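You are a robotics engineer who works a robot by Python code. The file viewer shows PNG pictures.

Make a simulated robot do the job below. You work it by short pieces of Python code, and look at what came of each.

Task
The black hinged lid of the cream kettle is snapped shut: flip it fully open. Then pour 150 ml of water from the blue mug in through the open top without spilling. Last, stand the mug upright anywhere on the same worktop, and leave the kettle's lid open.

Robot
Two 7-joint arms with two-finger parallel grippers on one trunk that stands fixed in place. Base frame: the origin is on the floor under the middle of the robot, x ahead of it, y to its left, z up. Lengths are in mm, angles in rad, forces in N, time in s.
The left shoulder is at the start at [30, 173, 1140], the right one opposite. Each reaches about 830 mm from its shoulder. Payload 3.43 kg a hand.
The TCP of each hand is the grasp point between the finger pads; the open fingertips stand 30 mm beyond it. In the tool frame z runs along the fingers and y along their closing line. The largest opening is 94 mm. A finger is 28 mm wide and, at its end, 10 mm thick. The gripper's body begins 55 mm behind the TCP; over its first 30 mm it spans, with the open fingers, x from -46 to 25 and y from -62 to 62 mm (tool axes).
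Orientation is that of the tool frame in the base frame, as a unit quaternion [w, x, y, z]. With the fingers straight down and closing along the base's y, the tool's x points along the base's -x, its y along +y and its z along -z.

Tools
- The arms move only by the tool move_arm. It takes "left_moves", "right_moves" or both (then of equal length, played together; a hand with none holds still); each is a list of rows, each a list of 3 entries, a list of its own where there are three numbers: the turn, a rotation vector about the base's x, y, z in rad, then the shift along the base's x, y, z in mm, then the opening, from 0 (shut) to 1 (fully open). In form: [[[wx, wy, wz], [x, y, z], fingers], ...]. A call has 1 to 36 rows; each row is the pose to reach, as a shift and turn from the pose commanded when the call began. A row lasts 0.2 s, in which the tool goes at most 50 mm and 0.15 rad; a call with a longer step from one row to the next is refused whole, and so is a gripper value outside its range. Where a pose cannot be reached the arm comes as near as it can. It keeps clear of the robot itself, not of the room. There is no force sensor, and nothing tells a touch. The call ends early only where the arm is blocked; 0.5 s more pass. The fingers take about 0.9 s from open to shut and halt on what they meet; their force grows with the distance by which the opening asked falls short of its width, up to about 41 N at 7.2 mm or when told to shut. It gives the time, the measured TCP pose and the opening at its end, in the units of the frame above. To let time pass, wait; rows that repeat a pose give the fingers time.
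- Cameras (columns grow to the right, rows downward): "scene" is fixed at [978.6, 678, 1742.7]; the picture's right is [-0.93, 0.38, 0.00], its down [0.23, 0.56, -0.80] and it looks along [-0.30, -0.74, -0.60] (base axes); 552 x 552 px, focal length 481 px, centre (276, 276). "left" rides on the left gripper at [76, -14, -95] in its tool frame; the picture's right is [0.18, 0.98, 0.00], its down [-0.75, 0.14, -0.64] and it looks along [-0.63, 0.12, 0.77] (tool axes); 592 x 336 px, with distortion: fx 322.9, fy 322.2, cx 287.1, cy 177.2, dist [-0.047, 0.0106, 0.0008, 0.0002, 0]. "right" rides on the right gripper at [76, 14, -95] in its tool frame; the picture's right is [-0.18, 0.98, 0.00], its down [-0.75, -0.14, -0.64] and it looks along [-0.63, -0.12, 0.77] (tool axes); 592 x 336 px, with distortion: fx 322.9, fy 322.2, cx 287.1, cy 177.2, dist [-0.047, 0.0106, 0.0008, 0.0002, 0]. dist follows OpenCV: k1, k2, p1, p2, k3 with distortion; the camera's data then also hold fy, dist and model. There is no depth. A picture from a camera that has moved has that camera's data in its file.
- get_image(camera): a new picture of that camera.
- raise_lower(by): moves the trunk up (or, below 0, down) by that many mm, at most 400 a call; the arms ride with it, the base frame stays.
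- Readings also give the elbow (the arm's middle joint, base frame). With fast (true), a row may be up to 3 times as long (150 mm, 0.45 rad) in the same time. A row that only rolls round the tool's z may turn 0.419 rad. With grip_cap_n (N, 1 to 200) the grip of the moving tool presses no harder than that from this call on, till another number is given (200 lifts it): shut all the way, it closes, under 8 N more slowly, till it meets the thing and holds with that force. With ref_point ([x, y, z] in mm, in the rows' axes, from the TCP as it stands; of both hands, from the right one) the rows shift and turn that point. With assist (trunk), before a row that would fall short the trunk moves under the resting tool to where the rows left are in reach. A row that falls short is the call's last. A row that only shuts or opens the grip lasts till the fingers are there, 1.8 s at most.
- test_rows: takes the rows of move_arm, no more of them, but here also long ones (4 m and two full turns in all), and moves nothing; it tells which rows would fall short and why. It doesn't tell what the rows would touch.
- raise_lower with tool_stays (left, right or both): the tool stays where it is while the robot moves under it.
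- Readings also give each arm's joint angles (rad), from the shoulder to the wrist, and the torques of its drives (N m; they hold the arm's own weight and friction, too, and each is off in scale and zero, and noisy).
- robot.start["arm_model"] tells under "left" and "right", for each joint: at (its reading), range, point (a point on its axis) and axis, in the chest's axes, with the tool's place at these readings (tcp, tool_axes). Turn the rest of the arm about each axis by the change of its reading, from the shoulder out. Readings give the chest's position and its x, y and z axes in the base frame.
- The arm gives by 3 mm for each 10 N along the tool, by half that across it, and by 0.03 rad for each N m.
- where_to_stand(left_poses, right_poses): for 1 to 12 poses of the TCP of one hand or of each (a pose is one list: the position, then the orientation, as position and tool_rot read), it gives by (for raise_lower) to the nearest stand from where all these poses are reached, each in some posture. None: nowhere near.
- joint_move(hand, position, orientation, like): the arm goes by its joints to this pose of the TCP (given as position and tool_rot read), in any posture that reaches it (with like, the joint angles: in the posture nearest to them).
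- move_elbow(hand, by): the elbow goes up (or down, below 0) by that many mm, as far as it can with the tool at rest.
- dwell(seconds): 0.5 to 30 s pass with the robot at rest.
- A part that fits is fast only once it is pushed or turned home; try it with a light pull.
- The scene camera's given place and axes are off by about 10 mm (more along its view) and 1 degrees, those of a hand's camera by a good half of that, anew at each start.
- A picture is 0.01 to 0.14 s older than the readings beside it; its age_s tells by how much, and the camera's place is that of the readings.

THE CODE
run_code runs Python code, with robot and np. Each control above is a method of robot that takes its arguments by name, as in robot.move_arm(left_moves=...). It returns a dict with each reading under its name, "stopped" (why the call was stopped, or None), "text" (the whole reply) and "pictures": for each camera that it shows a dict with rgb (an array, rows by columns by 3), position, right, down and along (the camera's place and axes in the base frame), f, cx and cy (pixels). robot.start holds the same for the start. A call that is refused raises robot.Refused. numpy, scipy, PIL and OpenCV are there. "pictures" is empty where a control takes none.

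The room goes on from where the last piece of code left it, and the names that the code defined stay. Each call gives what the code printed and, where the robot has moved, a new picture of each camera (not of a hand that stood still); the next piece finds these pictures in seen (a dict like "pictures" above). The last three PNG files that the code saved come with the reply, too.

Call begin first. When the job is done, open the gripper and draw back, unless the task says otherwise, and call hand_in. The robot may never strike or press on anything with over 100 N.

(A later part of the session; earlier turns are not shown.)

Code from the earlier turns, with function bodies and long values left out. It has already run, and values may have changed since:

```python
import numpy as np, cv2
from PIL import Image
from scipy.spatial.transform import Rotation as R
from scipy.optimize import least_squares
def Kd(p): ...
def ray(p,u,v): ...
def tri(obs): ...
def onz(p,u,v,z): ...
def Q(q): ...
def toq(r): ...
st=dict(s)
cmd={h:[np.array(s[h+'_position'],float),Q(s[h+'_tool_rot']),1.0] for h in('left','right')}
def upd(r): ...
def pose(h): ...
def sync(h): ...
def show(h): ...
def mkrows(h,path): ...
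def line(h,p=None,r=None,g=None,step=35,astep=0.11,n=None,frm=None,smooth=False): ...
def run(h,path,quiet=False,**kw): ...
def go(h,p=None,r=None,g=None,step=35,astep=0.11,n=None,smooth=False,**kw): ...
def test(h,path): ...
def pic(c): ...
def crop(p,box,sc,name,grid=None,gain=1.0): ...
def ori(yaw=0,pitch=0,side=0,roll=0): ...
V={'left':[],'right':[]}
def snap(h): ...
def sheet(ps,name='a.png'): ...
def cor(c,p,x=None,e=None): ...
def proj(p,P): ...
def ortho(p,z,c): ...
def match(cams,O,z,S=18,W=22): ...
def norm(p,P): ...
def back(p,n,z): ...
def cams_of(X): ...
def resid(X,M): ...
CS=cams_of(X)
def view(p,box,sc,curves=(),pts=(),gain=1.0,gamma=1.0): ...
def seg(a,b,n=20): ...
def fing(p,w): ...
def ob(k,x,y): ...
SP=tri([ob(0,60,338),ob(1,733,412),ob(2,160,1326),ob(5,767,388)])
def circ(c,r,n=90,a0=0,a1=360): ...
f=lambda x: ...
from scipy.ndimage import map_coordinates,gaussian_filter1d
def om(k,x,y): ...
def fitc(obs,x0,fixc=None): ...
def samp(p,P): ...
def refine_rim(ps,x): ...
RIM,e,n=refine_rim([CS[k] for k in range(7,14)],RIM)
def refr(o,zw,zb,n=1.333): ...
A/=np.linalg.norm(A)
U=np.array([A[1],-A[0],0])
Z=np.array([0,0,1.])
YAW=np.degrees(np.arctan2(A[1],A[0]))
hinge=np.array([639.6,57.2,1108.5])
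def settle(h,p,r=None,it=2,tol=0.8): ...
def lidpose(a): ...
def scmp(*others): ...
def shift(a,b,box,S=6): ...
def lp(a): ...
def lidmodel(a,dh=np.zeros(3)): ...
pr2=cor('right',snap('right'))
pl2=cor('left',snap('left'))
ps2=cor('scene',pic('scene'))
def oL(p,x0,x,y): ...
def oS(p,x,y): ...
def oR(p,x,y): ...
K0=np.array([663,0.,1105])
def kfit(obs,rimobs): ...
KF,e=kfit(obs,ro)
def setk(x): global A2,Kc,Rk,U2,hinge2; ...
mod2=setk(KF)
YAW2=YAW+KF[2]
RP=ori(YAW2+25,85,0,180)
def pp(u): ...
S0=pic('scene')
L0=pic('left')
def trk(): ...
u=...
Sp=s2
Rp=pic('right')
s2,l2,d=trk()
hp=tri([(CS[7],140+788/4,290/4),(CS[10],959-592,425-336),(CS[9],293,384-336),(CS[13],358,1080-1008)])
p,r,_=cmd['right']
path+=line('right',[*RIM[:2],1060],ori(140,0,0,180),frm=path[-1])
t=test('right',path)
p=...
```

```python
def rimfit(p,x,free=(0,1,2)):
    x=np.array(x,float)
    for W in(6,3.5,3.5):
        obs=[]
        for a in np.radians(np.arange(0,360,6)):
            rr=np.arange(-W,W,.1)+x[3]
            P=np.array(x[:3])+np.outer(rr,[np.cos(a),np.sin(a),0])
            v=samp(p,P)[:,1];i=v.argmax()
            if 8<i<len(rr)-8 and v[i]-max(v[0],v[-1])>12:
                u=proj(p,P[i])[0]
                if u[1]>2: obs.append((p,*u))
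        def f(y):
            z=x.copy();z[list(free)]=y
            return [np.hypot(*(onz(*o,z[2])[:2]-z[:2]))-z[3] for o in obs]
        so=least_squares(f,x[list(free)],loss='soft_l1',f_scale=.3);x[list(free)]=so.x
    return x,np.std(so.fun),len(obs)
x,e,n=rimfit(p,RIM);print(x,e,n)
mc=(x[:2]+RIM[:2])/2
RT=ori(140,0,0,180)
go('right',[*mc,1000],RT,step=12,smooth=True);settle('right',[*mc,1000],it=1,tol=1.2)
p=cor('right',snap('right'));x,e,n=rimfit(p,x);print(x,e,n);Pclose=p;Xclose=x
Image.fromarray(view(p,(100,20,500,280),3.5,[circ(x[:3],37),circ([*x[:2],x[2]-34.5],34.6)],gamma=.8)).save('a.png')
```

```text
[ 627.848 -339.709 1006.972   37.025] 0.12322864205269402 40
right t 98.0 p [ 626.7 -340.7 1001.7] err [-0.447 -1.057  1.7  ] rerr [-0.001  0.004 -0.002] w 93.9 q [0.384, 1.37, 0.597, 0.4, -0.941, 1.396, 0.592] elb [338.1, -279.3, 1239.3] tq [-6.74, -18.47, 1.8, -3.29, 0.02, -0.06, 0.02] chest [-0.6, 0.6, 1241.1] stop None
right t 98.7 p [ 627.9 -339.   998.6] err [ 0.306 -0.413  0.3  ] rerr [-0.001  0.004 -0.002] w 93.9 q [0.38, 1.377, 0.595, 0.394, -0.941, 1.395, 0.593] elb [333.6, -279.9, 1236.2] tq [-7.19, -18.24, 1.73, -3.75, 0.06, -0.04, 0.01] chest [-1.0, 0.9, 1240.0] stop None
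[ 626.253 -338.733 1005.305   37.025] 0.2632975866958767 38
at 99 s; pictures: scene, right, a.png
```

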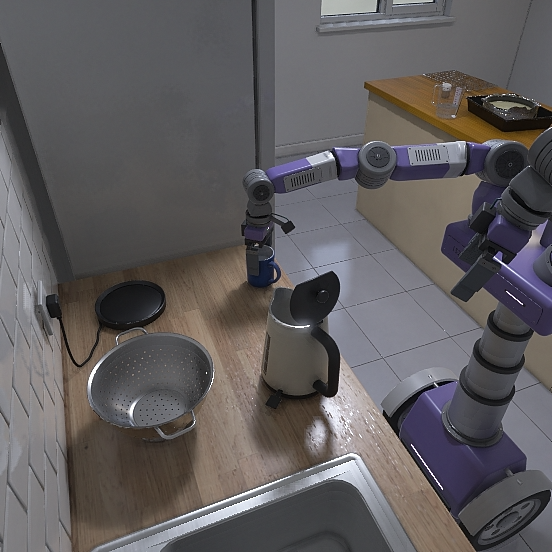

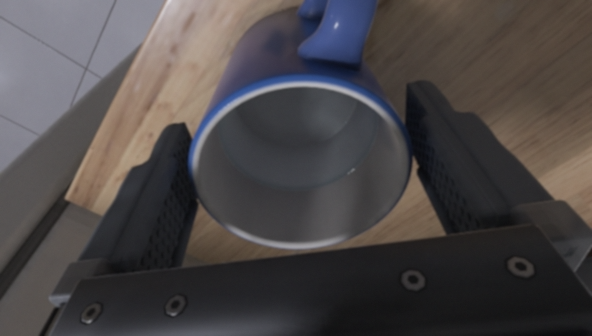

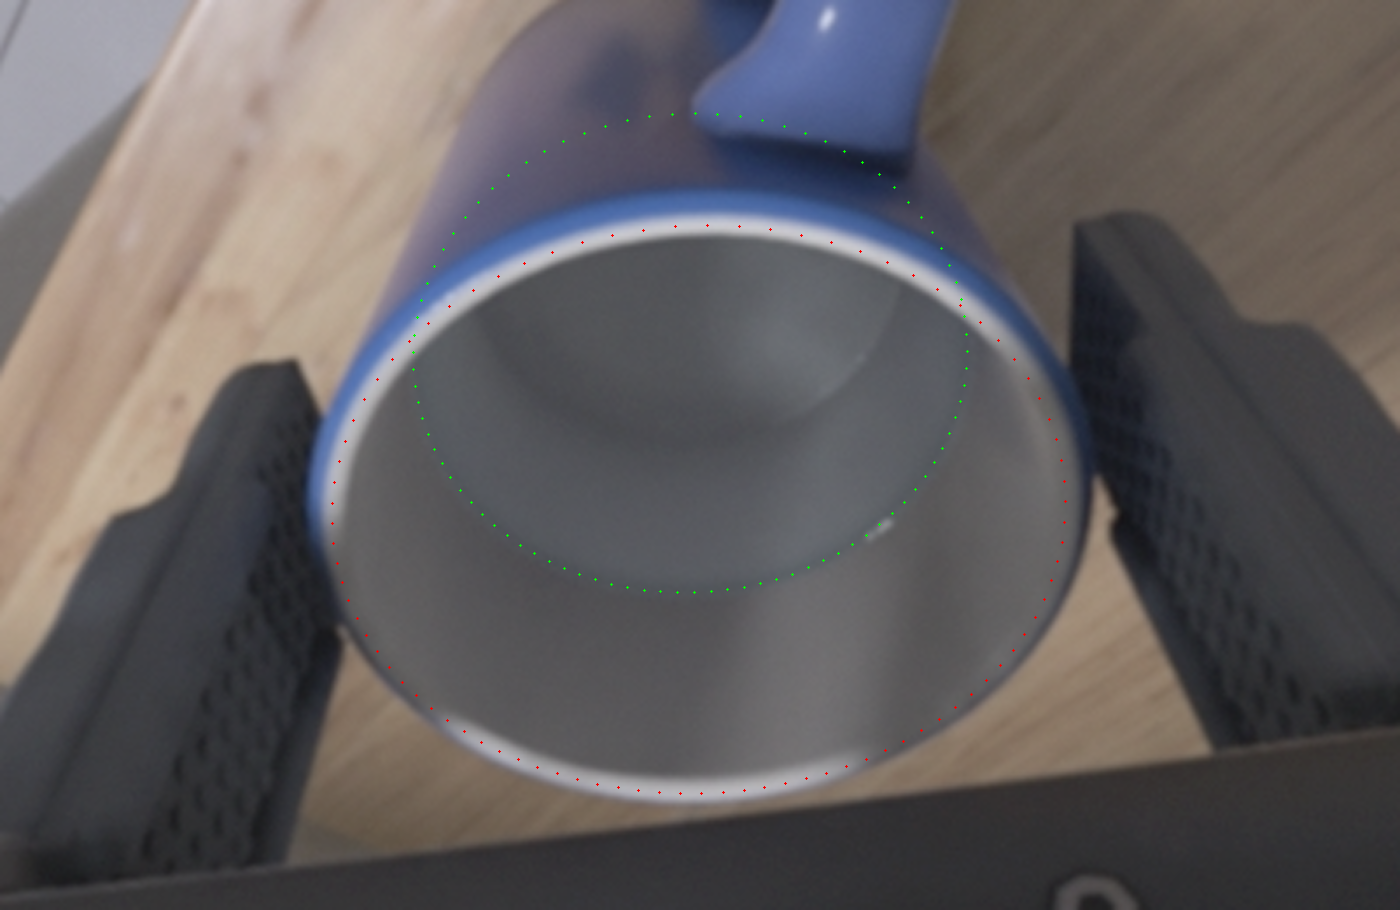

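```python
go('right',g=0.87,n=1,quiet=True)
go('right',g=0.72,n=1)
upd(robot.dwell(seconds=0.5));show('right')
z0=pose('right')[0][2];pc=cmd['right'][0].copy()
assert 74<st['right_grip_width']<84
go('right',pc+[0,0,12],n=5,smooth=True)
RT2=ori(38,0,0,180)
path=line('right',[605,-290,pc[2]+12],RT2,n=28,smooth=True)
t=test('right',path)
if 'every row' in t['text']:
    run('right',path)
    dz=z0-pose('right')[0][2]
    go('right',cmd['right'][0]+[0,0,dz-0.7],n=8,smooth=True)
```

```text
right t 100.1 p [ 627.9 -338.5  998.6] err [0.306 0.087 0.3  ] rerr [-0.001  0.004 -0.002] w 81.0 q [0.379, 1.377, 0.593, 0.394, -0.941, 1.393, 0.593] elb [335.1, -278.7, 1238.3] tq [-7.21, -18.98, 2.02, -3.78, 0.01, -0.2, 0.0] chest [-1.1, 1.0, 1240.0] stop None
right t 100.6 p [ 627.9 -338.5  998.6] err [0.306 0.087 0.3  ] rerr [-0.001  0.004 -0.002] w 81.0 q [0.379, 1.377, 0.593, 0.394, -0.941, 1.393, 0.593] elb [335.1, -278.7, 1238.3] tq [-7.39, -18.59, 2.1, -4.25, 0.05, -0.28, -0.03] chest [-1.1, 1.0, 1240.0] stop None
right t 102.0 p [ 629.1 -338.7 1011.3] err [ 1.506 -0.113  1.   ] rerr [-0.001  0.004 -0.002] w 81.0 q [0.365, 1.37, 0.593, 0.37, -0.934, 1.421, 0.583] elb [334.7, -275.7, 1243.1] tq [-7.97, -20.95, 2.17, -4.83, 0.0, -0.02, -0.02] chest [-0.5, 0.9, 1240.0] stop None
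every row is in reach
right t 107.8 p [ 607.4 -291.8 1009.9] err [ 2.4 -1.8 -0.4] rerr [-0.001 -0.004  0.003] w 80.9 q [0.387, 1.14, 0.442, 0.915, -0.82, 1.183, 2.616] elb [318.6, -306.2, 1304.9] tq [-7.55, -20.49, 4.01, -5.16, 0.06, -0.11, -0.03] chest [-0.5, 0.6, 1240.2] stop None
right t 109.5 p [ 605.6 -290.8  998.4] err [ 0.6 -0.8  0.1] rerr [-0.001 -0.004  0.005] w 80.9 q [0.389, 1.155, 0.433, 0.92, -0.82, 1.161, 2.62] elb [319.8, -304.3, 1298.2] tq [-6.69, -19.11, 3.79, -5.38, 0.01, -0.04, -0.07] chest [-0.6, 0.8, 1240.1] stop None
at 110 s; pictures: scene, right
```

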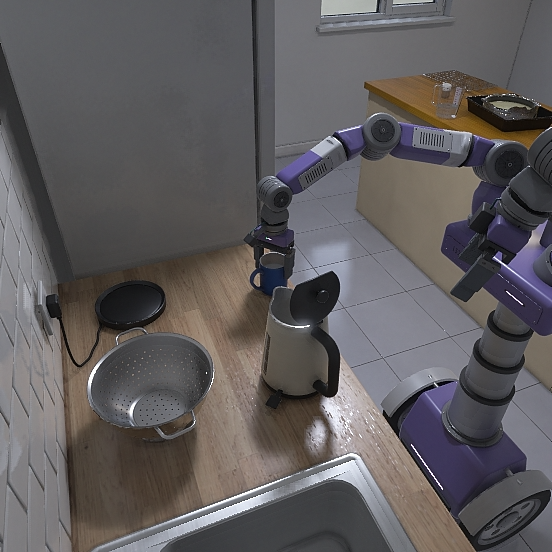

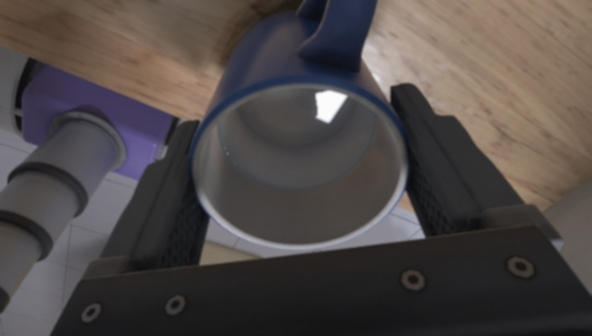

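```python
Pheld=cor('right',snap('right'))
go('right',cmd['right'][0]+[0,0,-1],n=2,quiet=True)
go('right',g=1.0,n=1)
assert st['right_grip_width']>92
MV=[cor('right',snap('right'))]
M1=pose('right')[0].copy()
go('right',cmd['right'][0]+[0,0,60],step=12,smooth=True);MV.append(cor('right',snap('right')))
for p_,r_ in[([590,-295,1075],ori(20,20,0,180)),([575,-297,1070],ori(15,38,0,180)),([570,-300,1060],ori(15,55,0,180))]:
    go('right',p_,r_);MV.append(cor('right',snap('right')))
sheet(MV)
for p in MV: print(rimfit(p,[M1[0]-1,M1[1],1006,37.025]))
```

```text
right t 110.8 p [ 604.8 -290.7  997.1] err [-0.2 -0.7 -0.2] rerr [ 0.003 -0.001  0.003] w 93.8 q [0.389, 1.162, 0.433, 0.911, -0.819, 1.164, 2.615] elb [321.6, -304.9, 1299.6] tq [-6.8, -18.3, 3.13, -3.91, -0.05, -0.12, 0.04] chest [-0.9, 1.0, 1240.1] stop None
right t 112.9 p [ 606.3 -290.7 1056.9] err [ 1.3 -0.7 -0.4] rerr [ 0.001 -0.004  0.003] w 93.8 q [0.361, 1.059, 0.438, 0.923, -0.771, 1.25, 2.602] elb [312.3, -303.4, 1328.8] tq [-6.84, -17.12, 3.25, -4.85, 0.03, 0.07, 0.0] chest [-0.8, 1.0, 1240.1] stop None
right t 114.5 p [ 590.8 -295.3 1075. ] err [ 0.8 -0.3  0. ] rerr [-0.001 -0.     0.002] w 93.8 q [0.497, 0.778, 0.393, 1.421, -0.644, 0.689, 2.915] elb [257.4, -344.7, 1397.6] tq [-5.71, -16.19, 3.59, -4.57, -0.02, -0.5, 0.02] chest [1.0, 0.7, 1239.0] stop None
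right t 115.6 p [ 576.6 -298.5 1071.5] err [ 1.6 -1.5  1.5] rerr [-0.003 -0.005  0.002] w 93.8 q [0.552, 0.651, 0.284, 1.752, -0.525, 0.122, 2.882] elb [224.2, -356.5, 1424.0] tq [-4.64, -14.05, 3.81, -4.74, -0.03, -0.66, -0.02] chest [0.5, 0.7, 1239.3] stop None
right t 116.6 p [ 571.6 -300.7 1062.5] err [ 1.6 -0.7  2.5] rerr [-0.001  0.    -0.004] w 93.8 q [0.855, 0.74, 0.538, 1.892, -0.45, -0.243, 2.602] elb [200.3, -405.7, 1385.6] tq [-4.32, -13.7, 5.06, -3.25, -0.17, -0.83, 0.03] chest [-0.2, 0.5, 1239.0] stop None
(array([ 605.83 , -290.44 , 1006.474,   37.025]), np.float64(0.4502650601633249), 49)
(array([ 606.609, -290.809, 1006.816,   37.025]), np.float64(0.33921223011237406), 42)
(array([ 604.264, -293.875,  998.765,   37.025]), np.float64(0.9841716195220179), 29)
(array([ 605.182, -290.25 , 1008.   ,   37.025]), np.float64(0.08582810953618997), 27)
(array([ 606.878, -290.482, 1005.305,   37.025]), np.float64(0.24304133179194987), 51)
at 117 s; pictures: scene, right, a.png
```

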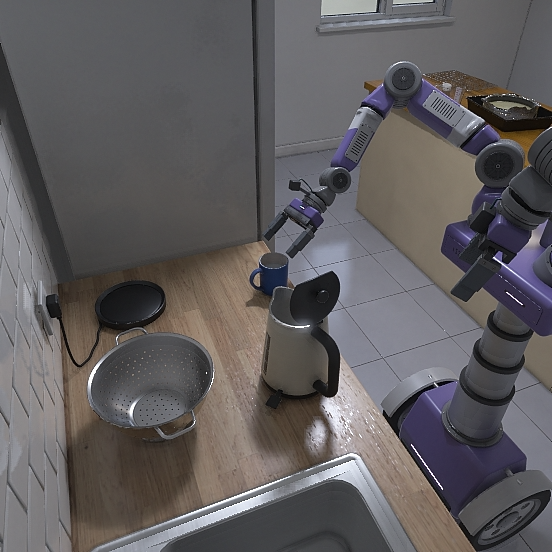

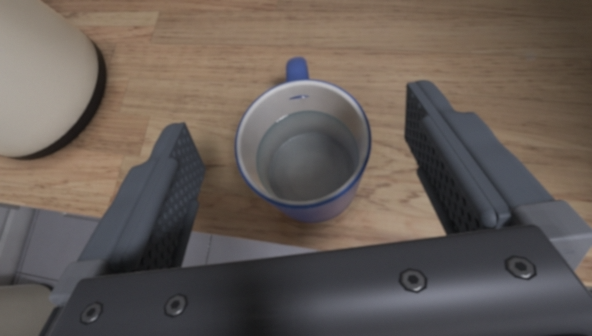

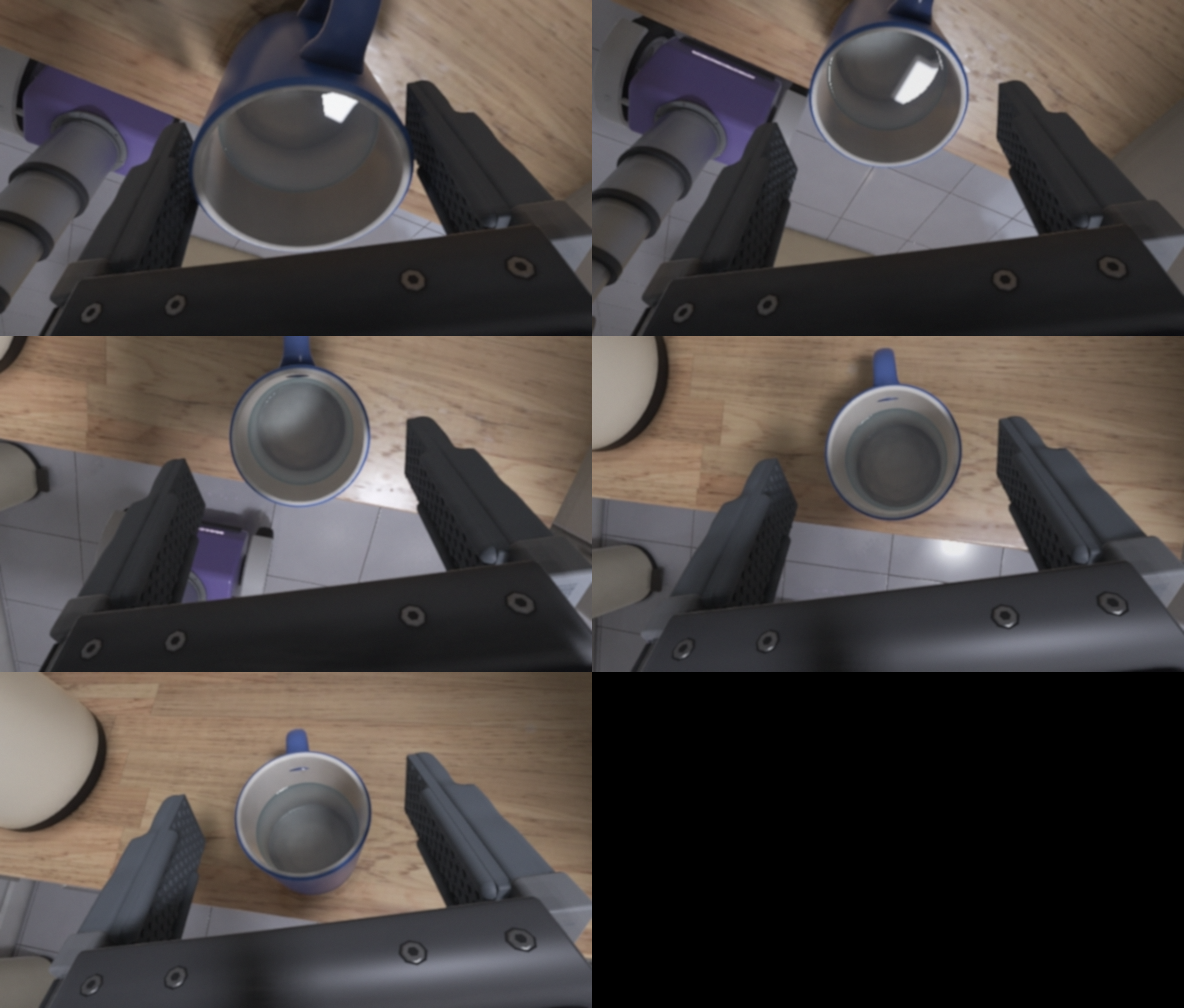

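```python
MC=np.array([605.8,-290.5,1006.3])
ims=[view(p,(cx-80,cy-80,cx+80,cy+80),5,gamma=.75) for p,(cx,cy) in zip(MV[1:],[(297,90),(300,100),(302,116),(304,146)])]
Image.fromarray(np.vstack([np.hstack(ims[:2]),np.hstack(ims[2:])])).save('a.png')
def edges(p,c,z,r0,W,fn,sgn,angs=np.arange(0,360,6),thr=0,mode='grad'):
    out=[]
    for a in np.radians(angs):
        rr=np.arange(-W,W,.1)+r0
        P=np.array([c[0],c[1],z])+np.outer(rr,[np.cos(a),np.sin(a),0])
        v=np.mean([fn(samp(p,np.array([c[0],c[1],z])+np.outer(rr,[np.cos(a+d),np.sin(a+d),0]))) for d in(-.03,0,.03)],0)
        g=sgn*gaussian_filter1d(v,3,order=1 if mode=='grad' else 0,mode='nearest');i=g.argmax()
        if 3<i<len(rr)-4 and g[i]>thr: out.append((p,*proj(p,P[i])[0]))
    return out
def fit1(obs,z,x0):
    so=least_squares(lambda x:[np.hypot(*(onz(*o,z)[:2]-x[:2]))-x[2] for o in obs],x0,loss='soft_l1',f_scale=.2);return so.x,np.median(abs(so.fun)),len(obs)
for p in MV[1:]:
    o=edges(p,MC,1004,40,3,lambda c:(c[:,2]-c[:,0])/c.sum(1),-1)
    w=edges(p,MC,1006,38,3,lambda c:(c[:,2]-c[:,0])/c.sum(1),1)
    print(p['position'],'outer',fit1(o,1004,[*MC[:2],40]),'white/blue',fit1(w,1006,[*MC[:2],38]))
```

```text
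[ 671.021 -251.114 1153.199] outer (array([ 605.467, -291.401,   40.388]), np.float64(0.0858157388869607), 60) white/blue (array([ 606.645, -290.689,   38.175]), np.float64(0.21134817575680742), 60)
[ 631.466 -291.942 1189.424] outer (array([ 606.426, -291.79 ,   39.873]), np.float64(0.16086169120982063), 60) white/blue (array([ 606.844, -291.853,   37.902]), np.float64(0.11544621501035834), 60)
[ 579.005 -305.779 1193.361] outer (array([ 606.413, -289.064,   40.182]), np.float64(0.10035293619234409), 59) white/blue (array([ 606.079, -289.396,   38.134]), np.float64(0.08109761906516155), 60)
[ 542.864 -318.62  1179.481] outer (array([ 607.092, -290.038,   40.147]), np.float64(0.19199851799516665), 57) white/blue (array([ 606.28 , -290.507,   37.961]), np.float64(0.16444160336903124), 60)
at 117 s; pictures: a.png
```

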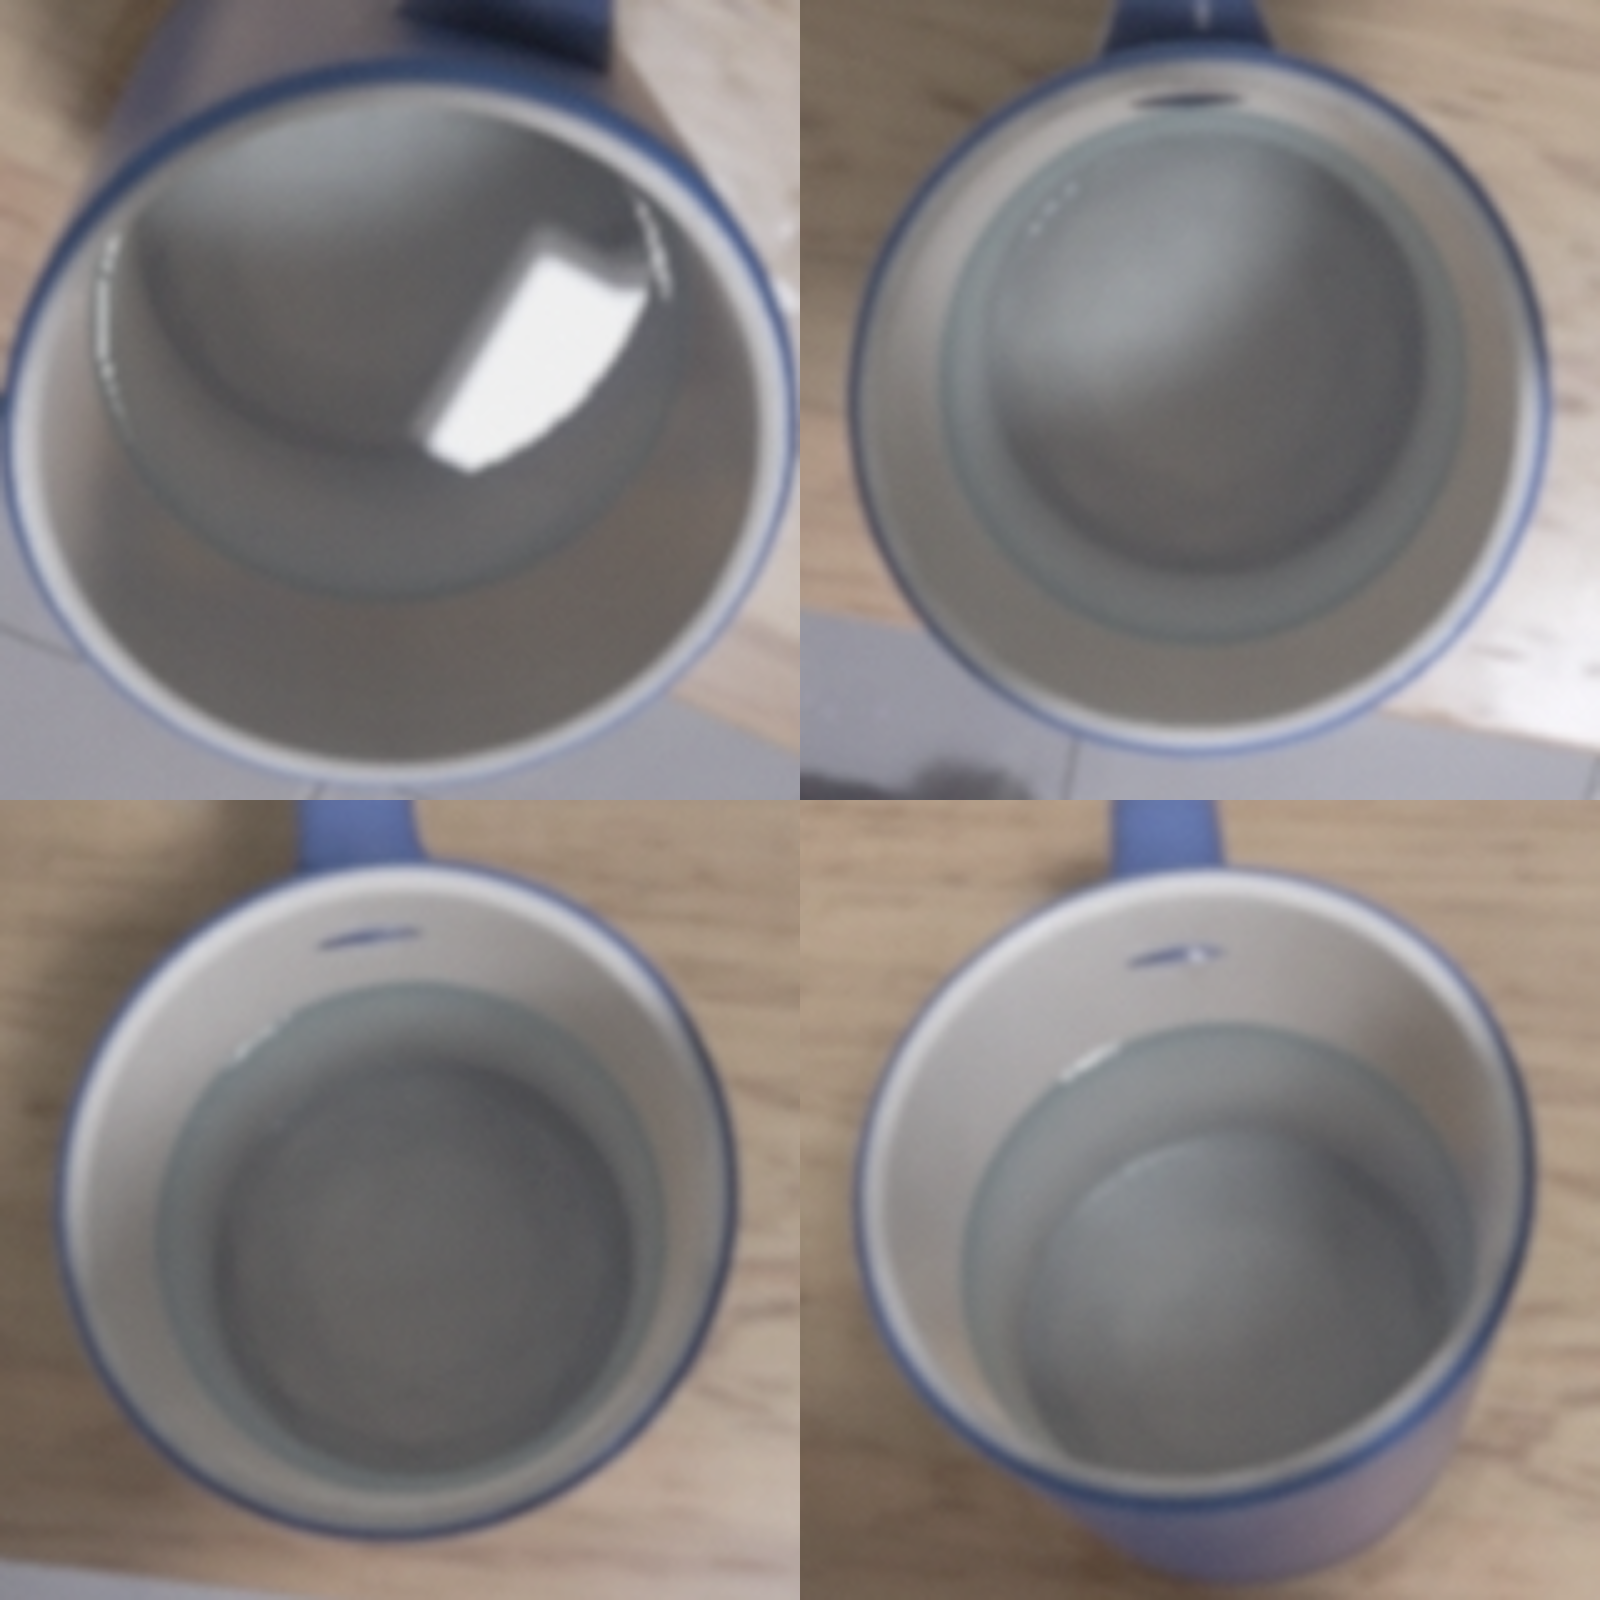

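```python
blue=lambda c:(c[:,2]-c[:,0])/c.sum(1)
teal=lambda c:(c[:,1]+c[:,2]-2*c[:,0])/c.sum(1)
lum=lambda c:np.log(c.sum(1))
def rimpose(p,c0,rr=38.05):
    x=np.array(c0,float)
    for it in range(2):
        w=edges(p,x,x[2],rr,3,blue,1)
        so=least_squares(lambda y:[np.hypot(*(onz(*o,y[2])[:2]-y[:2]))-rr for o in w],x,loss='soft_l1',f_scale=.2);x=so.x
    return x
def visible(p,c,z,r,angs):
    P=np.array([c[0],c[1],z])+r*np.stack([np.cos(np.radians(angs)),np.sin(np.radians(angs)),0*angs],1)
    t=(c[2]-z)/(p['position'][2]-z);Qp=P+(p['position']-P)*t
    return angs[np.hypot(*(Qp[:,:2]-c[:2]).T)<33.5]
def level(ps,c0,d0,r0=35,W=2.5,rfix=None):
    D=[]
    for p in ps:
        c=rimpose(p,c0);an=visible(p,c,c[2]-d0,r0,np.arange(0,360,5.))
        o=edges(p,c,c[2]-d0,r0,W,lambda k:teal(k)*3-lum(k),-1,an)
        D.append((c,o))
        s1=least_squares(lambda y:[np.hypot(*(onz(*q,c[2]-y[0])[:2]-c[:2]))-r0 for q in o],[d0],loss='soft_l1',f_scale=.2)
        print(c,len(o),'depth at r0',s1.x,np.median(abs(s1.fun)))
    so=least_squares(lambda y:[np.hypot(*(onz(*q,c[2]-y[0])[:2]-c[:2]))-y[1] for c,o in D for q in o],[d0,r0],loss='soft_l1',f_scale=.2)
    print('joint',so.x,np.median(abs(so.fun)));return so.x,D
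lv,D=level(MV,MC,34.5)
lv,D=level([CS[k] for k in(8,9,10,12,13)]+[Pclose],RIM[:3],34.5)
org2=[(217,10),(220,20),(222,36),(224,66)]
def o2(k,x,y): return (MV[k+1],org2[k][0]+(x%800+.5)/5-.5,org2[k][1]+(y%800+.5)/5-.5)
bt2={0:[(150,280),(240,410),(370,458)],1:[(990,350),(1080,530),(1210,577),(1370,500),(1427,350),(1370,205)],2:[(215,1260),(430,1060),(580,1140),(635,1270),(540,1440),(290,1420)],3:[(1022,1340),(1100,1185),(1230,1125),(1380,1180)]}
cs_=[rimpose(p,MC) for p in MV[1:]]
so=least_squares(lambda y:[np.hypot(*(refr(o2(k,*q),cs_[k][2]-34.8,cs_[k][2]-y[0])-cs_[k][:2]))-y[1] for k in bt2 for q in bt2[k]],[85,33]);print(so.x,np.std(so.fun))
```

```text
[ 606.322 -290.101 1006.305] 36 depth at r0 [33.807] 0.18755690072359243
[ 606.858 -290.571 1006.483] 38 depth at r0 [33.689] 0.11747626449326631
[ 606.753 -291.824 1005.306] 72 depth at r0 [33.872] 0.10939635447053675
[ 606.018 -289.451 1006.427] 56 depth at r0 [34.918] 0.13001096695442982
[ 606.429 -290.433 1005.558] 41 depth at r0 [33.729] 0.07910026056186581
joint [33.653 34.918] 0.12220556559145024
[ 627.292 -339.423 1002.937] 32 depth at r0 [31.958] 0.1327426384884376
[ 627.189 -339.593 1003.39 ] 30 depth at r0 [31.982] 0.1823323106302155
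[ 626.41  -339.107 1004.148] 34 depth at r0 [32.144] 0.31380223540587693
[ 625.85  -339.4   1005.518] 36 depth at r0 [32.133] 0.21157080233574987
[ 629.382 -339.65  1000.588] 23 depth at r0 [32.24] 0.25221105578754077
[ 626.408 -338.602 1004.477] 36 depth at r0 [33.668] 0.1777386420771272
joint [32.838 35.334] 0.3703851531329292
[84.687 33.324] 0.7337609586933932
at 117 s; pictures: none, as the robot has not moved
```

```python
def rin(d,D=86.5,fil=3):
    r=35.9-1.9*d/86.5
    e=np.clip(d-(D-fil),0,fil);return r-fil+np.sqrt(fil*fil-e*e)
def Vup(d0,D=86.5):
    d=np.linspace(d0,D,500);return np.trapezoid(np.pi*rin(d,D)**2,d)/1e3
def Vt(th,D=86.5,head=0):
    th=np.radians(th);d=np.linspace(0,D,800);r=rin(d,D)
    # lip about 37 from the axis at depth 0.6
    x0=36.8-((d-0.5)*np.cos(th)+head)/np.sin(th)
    t=np.clip(x0/r,-1,1);a=r*r*(np.arccos(t)-t*np.sqrt(1-t*t));return np.trapezoid(a,d)/1e3
for D_ in(85,86.5,89):
    print(D_,round(Vup(34,D_),1),[(t,round(Vup(34,D_)-Vt(t,D_))) for t in(42,45,50,55,60,65,68,70,72,74,76,78)])
print([(t,round(Vup(34)-Vt(t,head=1.5))) for t in(42,45,50,55,60,65,68,70,72,74,76,78)])
print([(d,round(Vup(34)-Vup(d),1)) for d in(68,70,72,73,74,75,76)])
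MC=np.array([606.3,-290.5,1006.])
RG=ori(YAW2,78,0,180);GZ=960.
hd=np.array([np.cos(np.radians(YAW2)),np.sin(np.radians(YAW2)),0])
pg=np.array([*MC[:2],GZ])-RG.apply([0,0,3])
path=line('right',[490,-315,1050],RG);path+=line('right',pg-hd*95+[0,0,12],frm=path[-1]);path+=line('right',pg,frm=path[-1])
test('right',path)
# pour geometry
def mugpose(th,lip):
    Rt=R.from_rotvec(-hd*np.radians(th));pd=np.cross(Z,hd)
    lip0=MC+pd*38
    return (lip+Rt.apply(pg-lip0),Rt*RG,0.0),Rt,lip0
def box(xr,yr,zr,n=9): return np.stack(np.meshgrid(np.linspace(*xr,n),np.linspace(*yr,n),np.linspace(*zr,n)),-1).reshape(-1,3)
HAND=np.vstack([box((-14,14),(40,52),(5,30)),box((-14,14),(-52,-40),(5,30)),box((-16,16),(40,60),(-55,5)),box((-16,16),(-60,-40),(-55,5)),box((-46,25),(-66,66),(-85,-55),14),box((-46,40),(-62,62),(-135,-85)),box((55,100),(-10,38),(-120,-80))])
MUG=np.vstack([circ([*MC[:2],z],40.5,40) for z in np.linspace(911,1006,12)])
KET=np.vstack([circ([*Kc[:2],z],60+(1107-z)*.08,60) for z in np.arange(1000,1108,5.)]+[seg(Kc+U2*82+A2*k*3,Kc+U2*48+A2*k*35) for k in(-1,1)]+[mod2[0]+U2*k for k in(0,8)])
from scipy.spatial import cKDTree
KT=cKDTree(KET)
pd=np.cross(Z,hd)
def lipat(th):
    return Kc+pd*np.interp(th,[0,30,42,55,75],[-45,-22,-14,-16,-14])+Z*np.interp(th,[0,20,40,50,60,70,78],[122,116,96,82,70,60,54])
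for th in(0,10,20,30,40,45,50,55,60,65,70,75,78):
    (p_,r_,_),Rt,l0=mugpose(th,lipat(th))
    print(th,p_,round(KT.query(r_.apply(HAND)+p_)[0].min()),round(KT.query(lipat(th)+Rt.apply(MUG-l0))[0].min()))
test('right',[mugpose(th,lipat(th))[0] for th in range(0,81,8)])
```

```text
85 191.3 [(42, -3), (45, 11), (50, 38), (55, 67), (60, 95), (65, 121), (68, 134), (70, 143), (72, 151), (74, 158), (76, 165), (78, 172)]
86.5 196.8 [(42, -3), (45, 11), (50, 38), (55, 68), (60, 97), (65, 123), (68, 137), (70, 146), (72, 154), (74, 162), (76, 169), (78, 176)]
89 205.9 [(42, -3), (45, 11), (50, 38), (55, 69), (60, 99), (65, 127), (68, 142), (70, 151), (72, 160), (74, 169), (76, 176), (78, 184)]
[(42, -10), (45, 3), (50, 29), (55, 59), (60, 88), (65, 115), (68, 130), (70, 139), (72, 148), (74, 156), (76, 164), (78, 171)]
[(68, np.float64(129.2)), (70, np.float64(136.6)), (72, np.float64(144.0)), (73, np.float64(147.7)), (74, np.float64(151.4)), (75, np.float64(155.1)), (76, np.float64(158.8))]
every row is in reach
0 [ 687.043  -70.031 1182.624] 45 27
10 [ 686.966  -69.675 1186.912] 39 26
20 [ 686.595  -67.974 1192.357] 36 27
30 [ 685.892  -64.752 1191.703] 29 24
40 [ 685.043  -60.857 1191.666] 27 22
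45 [ 685.002  -60.669 1189.784] 27 20
50 [ 685.215  -61.645 1187.942] 27 20
55 [ 685.332  -62.182 1187.101] 24 22
60 [ 685.083  -61.04  1186.221] 21 25
65 [ 684.739  -59.464 1186.263] 20 28
70 [ 684.303  -57.463 1186.189] 17 31
75 [ 683.777  -55.049 1187.211] 13 34
78 [ 683.483  -53.7   1187.735] 10 36
every row is in reach
at 117 s; pictures: scene
```

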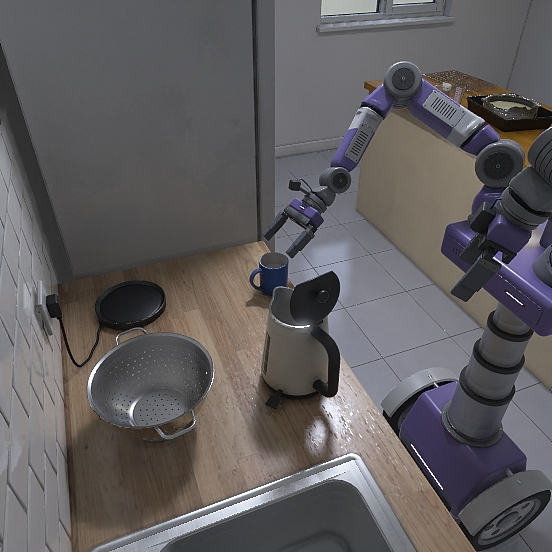

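```python
path=line('right',[500,-313,1050],RG);path+=line('right',pg-hd*90+[0,0,8],frm=path[-1],step=20)
run('right',path)
p=cor('right',snap('right'))
Image.fromarray(view(p,(100,0,500,260),3.5,[circ(MC,38),circ([*MC[:2],914],38)],gamma=.8)).save('a.png')
```

```text
right t 118.9 p [ 515.9 -313.3  966.3] err [ 0.401 -3.001 -2.324] rerr [-0.002 -0.003  0.005] w 93.8 q [1.22, 1.18, 0.611, 1.932, -1.005, -0.764, 2.564] elb [156.9, -470.7, 1228.7] tq [-3.44, -12.76, 5.54, 0.84, -0.42, -1.11, -0.06] chest [0.3, -0.8, 1237.9] stop None
at 119 s; pictures: scene, right, a.png
```

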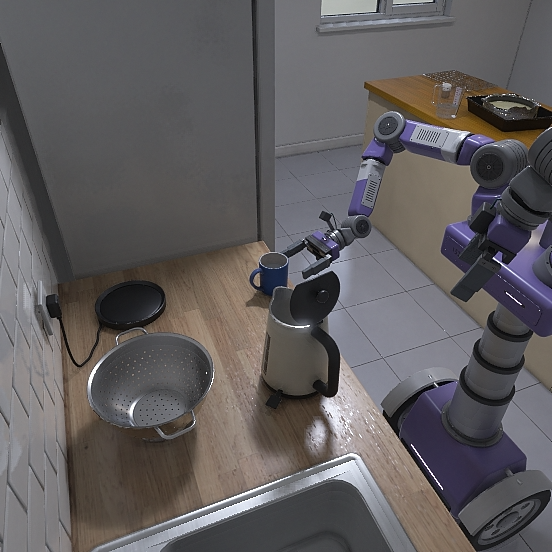

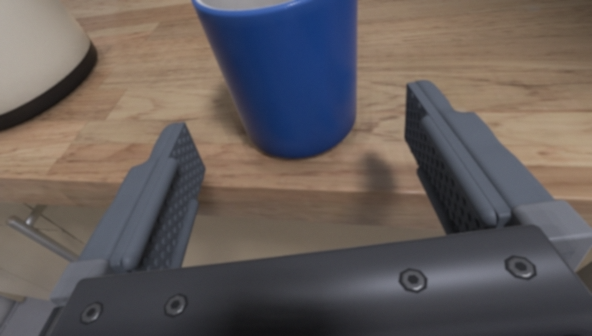

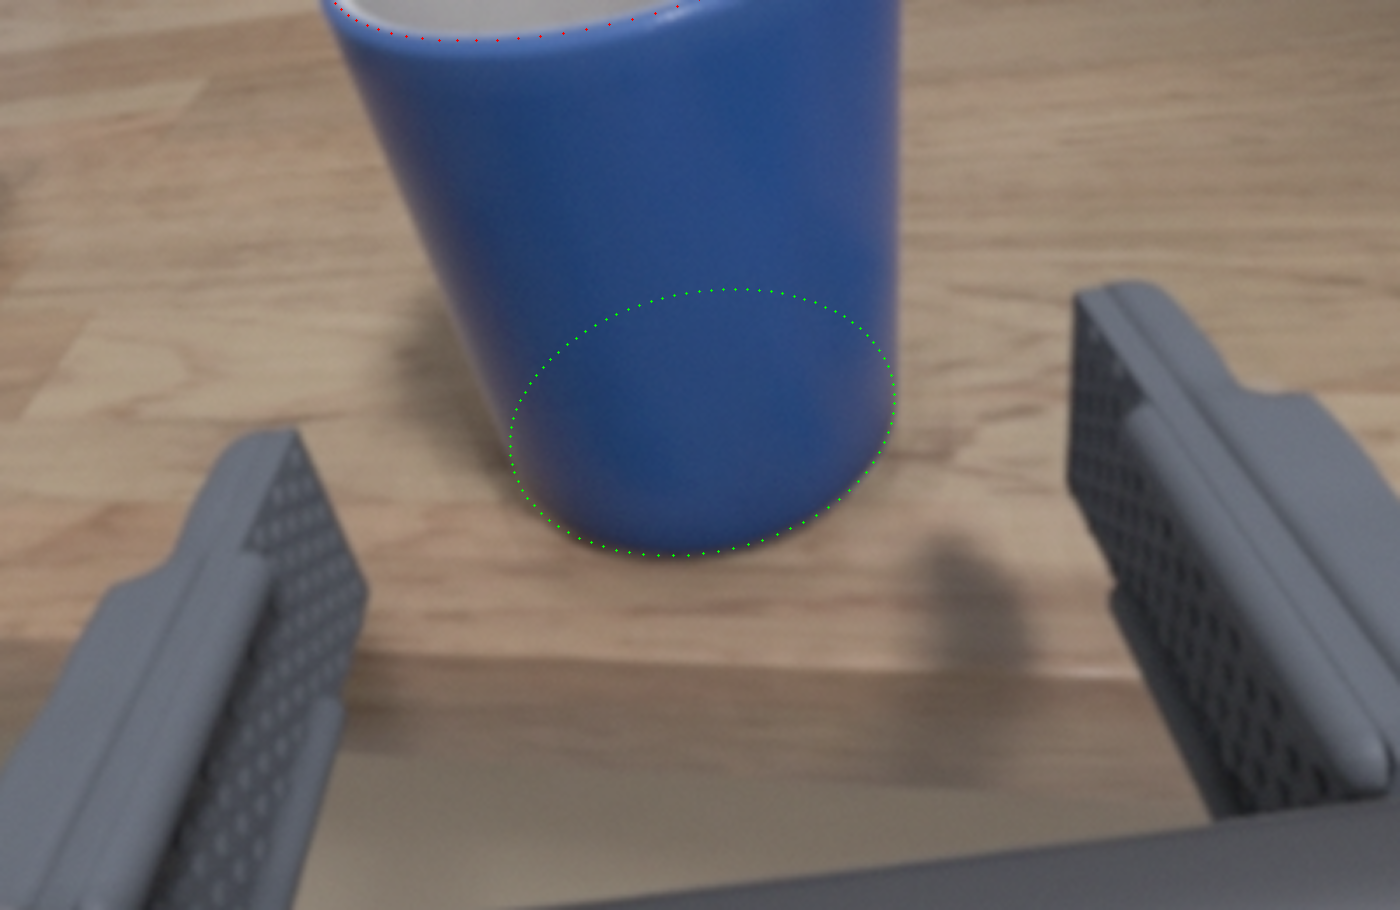

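```python
go('right',pg-hd*50+[0,0,3],step=12,quiet=True);settle('right',pg-hd*50+[0,0,3],it=1,tol=1.5)
go('right',cmd['right'][0]+hd*50-[0,0,3],step=10,smooth=True);settle('right',pg,it=2,tol=1.2)
p=cor('right',snap('right'))
print(pose('right')[1].inv().apply(np.array([*MC[:2],GZ])-pose('right')[0]))
Image.fromarray(view(p,(100,0,500,260),3.5,[circ(MC,38),circ([*MC[:2],GZ],39.5)],gamma=.8)).save('a.png')
```

```text
right t 120.7 p [ 553.6 -303.8  964.7] err [ 1.039 -1.846  0.253] rerr [-0.003 -0.003  0.002] w 93.8 q [1.138, 1.227, 0.632, 1.822, -0.955, -0.719, 2.564] elb [179.7, -457.4, 1216.3] tq [-4.1, -13.62, 5.89, 0.38, -0.34, -1.0, -0.03] chest [0.1, -0.9, 1237.9] stop None
right t 122.6 p [ 601.  -292.3  962.6] err [-0.414 -0.998  1.153] rerr [-0.003 -0.003  0.002] w 93.8 q [1.035, 1.29, 0.66, 1.663, -0.92, -0.648, 2.583] elb [210.5, -442.9, 1204.8] tq [-4.85, -13.99, 6.11, -0.12, -0.25, -1.11, -0.05] chest [0.3, -0.9, 1237.9] stop None
right t 123.4 p [ 603.8 -291.2  960.4] err [-0.047 -1.073  0.929] rerr [-0.003 -0.002  0.002] w 93.8 q [1.028, 1.299, 0.658, 1.649, -0.922, -0.646, 2.583] elb [215.2, -438.6, 1202.0] tq [-5.03, -13.8, 6.17, -0.32, -0.25, -1.0, -0.07] chest [0.2, -0.9, 1237.9] stop None
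[ 0.145 -0.147  2.619]
at 123 s; pictures: scene, right, a.png
```

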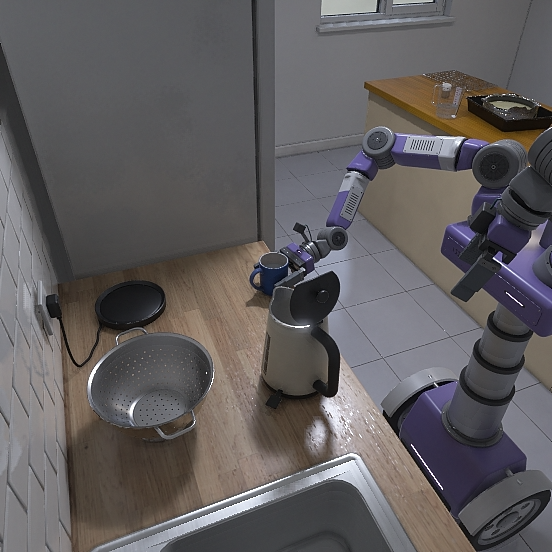

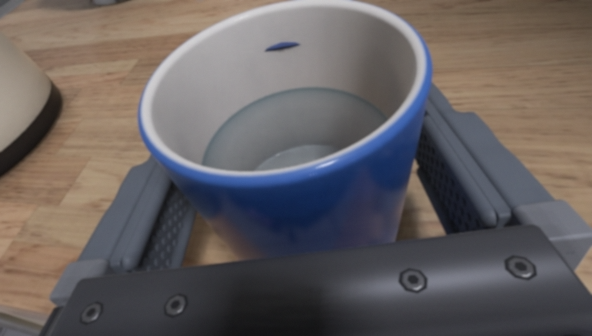

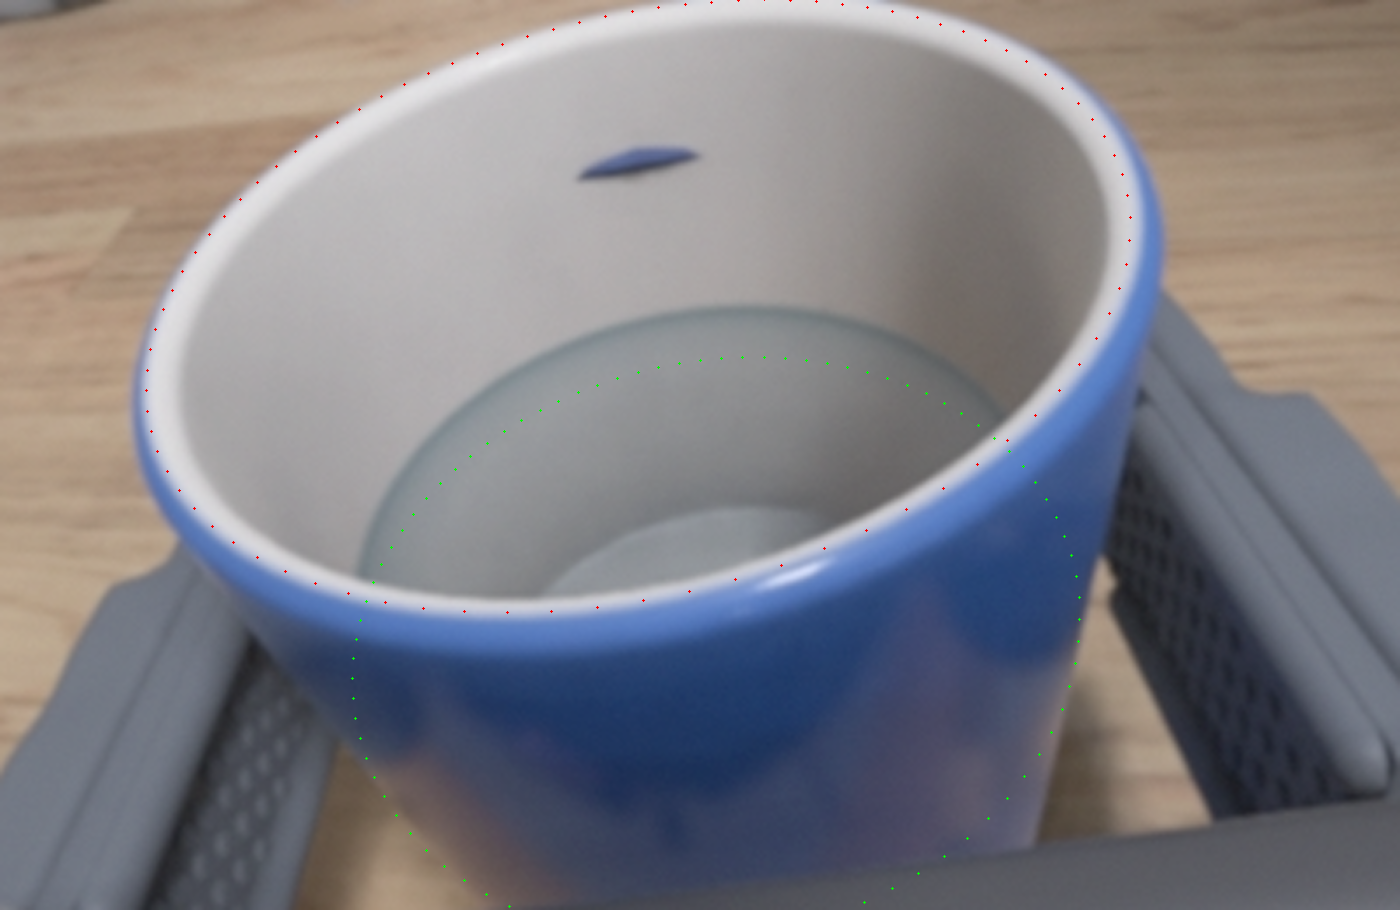

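```python
Pg0=p
go('right',g=0.87,n=1,quiet=True);go('right',g=0.65,n=1,quiet=True)
upd(robot.dwell(seconds=0.7));show('right')
Pg1=cor('right',snap('right'));TP0,TR0=pose('right')
assert 74<st['right_grip_width']<84
go('right',cmd['right'][0]+[0,0,25],n=8,smooth=True)
upd(robot.dwell(seconds=1.5))
Pg2=cor('right',snap('right'))
for a,b in((Pg0,Pg1),(Pg1,Pg2)):
    print(shift(a,b,(255,30,310,62)),shift(a,b,(135,90,180,170)),shift(a,b,(395,30,440,110)),shift(a,b,(240,80,370,120)))
```

```text
right t 125.7 p [ 603.9 -291.4  960.5] err [ 0.053 -1.273  1.029] rerr [-0.001 -0.001  0.003] w 80.9 q [1.03, 1.3, 0.66, 1.648, -0.923, -0.644, 2.585] elb [215.2, -438.6, 1202.0] tq [-4.88, -13.51, 6.07, -0.09, -0.55, -1.03, -0.03] chest [0.2, -1.0, 1237.9] stop None
right t 127.7 p [ 604.5 -290.4  984.5] err [ 0.653 -0.273  0.029] rerr [-0.003 -0.002  0.002] w 80.9 q [1.016, 1.227, 0.658, 1.707, -0.86, -0.651, 2.576] elb [214.6, -442.8, 1225.9] tq [-5.98, -16.19, 8.21, -0.78, -0.6, -1.95, -0.06] chest [0.6, -1.1, 1238.1] stop None
[-1.908  0.685] [-1.74   0.915] [-2.811  0.567] [-1.861  0.713]
[ 0.048 -0.003] [ 0.026 -0.002] [-0.06  0.1 ] [-0.552 -0.027]
at 129 s; pictures: scene, right
```

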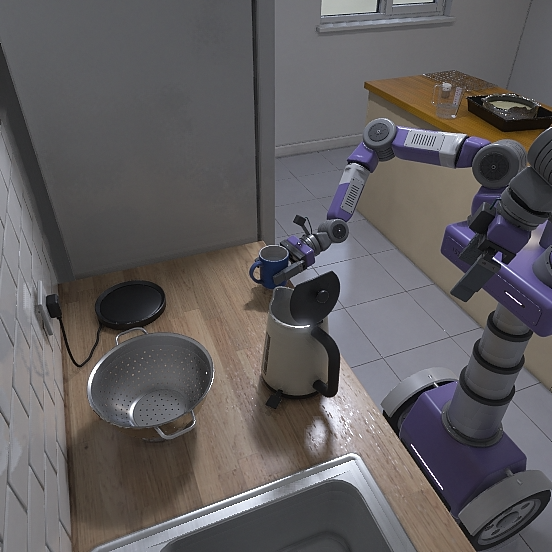

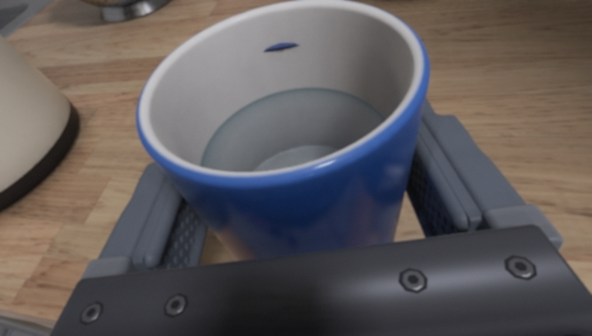

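```python
def silh(p,c,zs):
    out=[]
    v=np.array(c[:2])-p['position'][:2];dist=np.linalg.norm(v);v/=dist;a0=np.degrees(np.arctan2(v[1],v[0]))
    for z in zs:
        rs=[]
        for sg in(1,-1):
            a=np.radians(a0+sg*(90+np.degrees(np.arcsin(39.5/dist))));rr=np.arange(35,44,.05)
            P=np.array([c[0],c[1],z])+np.outer(rr,[np.cos(a),np.sin(a),0])
            vv=np.mean([blue(samp(p,P+[0,0,dz])) for dz in(-2,-1,0,1,2)],0);g=gaussian_filter1d(vv,6,order=1,mode='nearest');rs.append(rr[g.argmin()])
        out.append((z,round(float(np.mean(rs)),2)))
    return out
Ppre=cor('right',V['right'][-4]);print(Ppre['tp'])
print(silh(Ppre,MC,range(920,1000,10)))
for q in(Pg0,Pg1,Pg2):
    c0=MC+(q['tp']-Pg0['tp'])*[0,0,1]
    c=rimpose(q,c0);print(c,q['tr'].inv().apply(c-q['tp']))
lv,D=level([Pg0],MC,34,W=3);lv,D=level([Pg2],MC+[0,0,24],34,W=3)
path=line('right',[625,-220,1190],n=22,smooth=True)
run('right',path)
```

```text
[ 515.9 -313.3  966.3]
[(920, 38.0), (930, 37.65), (940, 37.57), (950, 37.85), (960, 38.25), (970, 38.45), (980, 38.8), (990, 39.1)]
[ 605.766 -291.221 1005.858] [44.869  0.579 -7.532]
[ 605.686 -290.762 1005.472] [44.389 -0.172 -7.457]
[ 605.056 -290.165 1029.861] [44.6    0.026 -8.827]
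[ 605.766 -291.221 1005.858] 30 depth at r0 [33.865] 0.07319123577917352
joint [33.828 34.955] 0.07973574802557337
[ 605.056 -290.165 1029.861] 30 depth at r0 [33.839] 0.09767903998497474
joint [33.811 34.967] 0.0953411785698357
right t 134.1 p [ 628.1 -220.6 1189.1] err [ 3.1 -0.6 -0.9] rerr [-0.003 -0.002  0.002] w 80.9 q [0.791, 0.745, 0.757, 1.934, -0.258, -0.581, 2.445] elb [211.7, -392.7, 1395.6] tq [-6.07, -15.14, 7.7, -4.76, -0.76, -1.82, -0.03] chest [0.7, -0.7, 1240.8] stop None
at 134 s; pictures: scene, right
```

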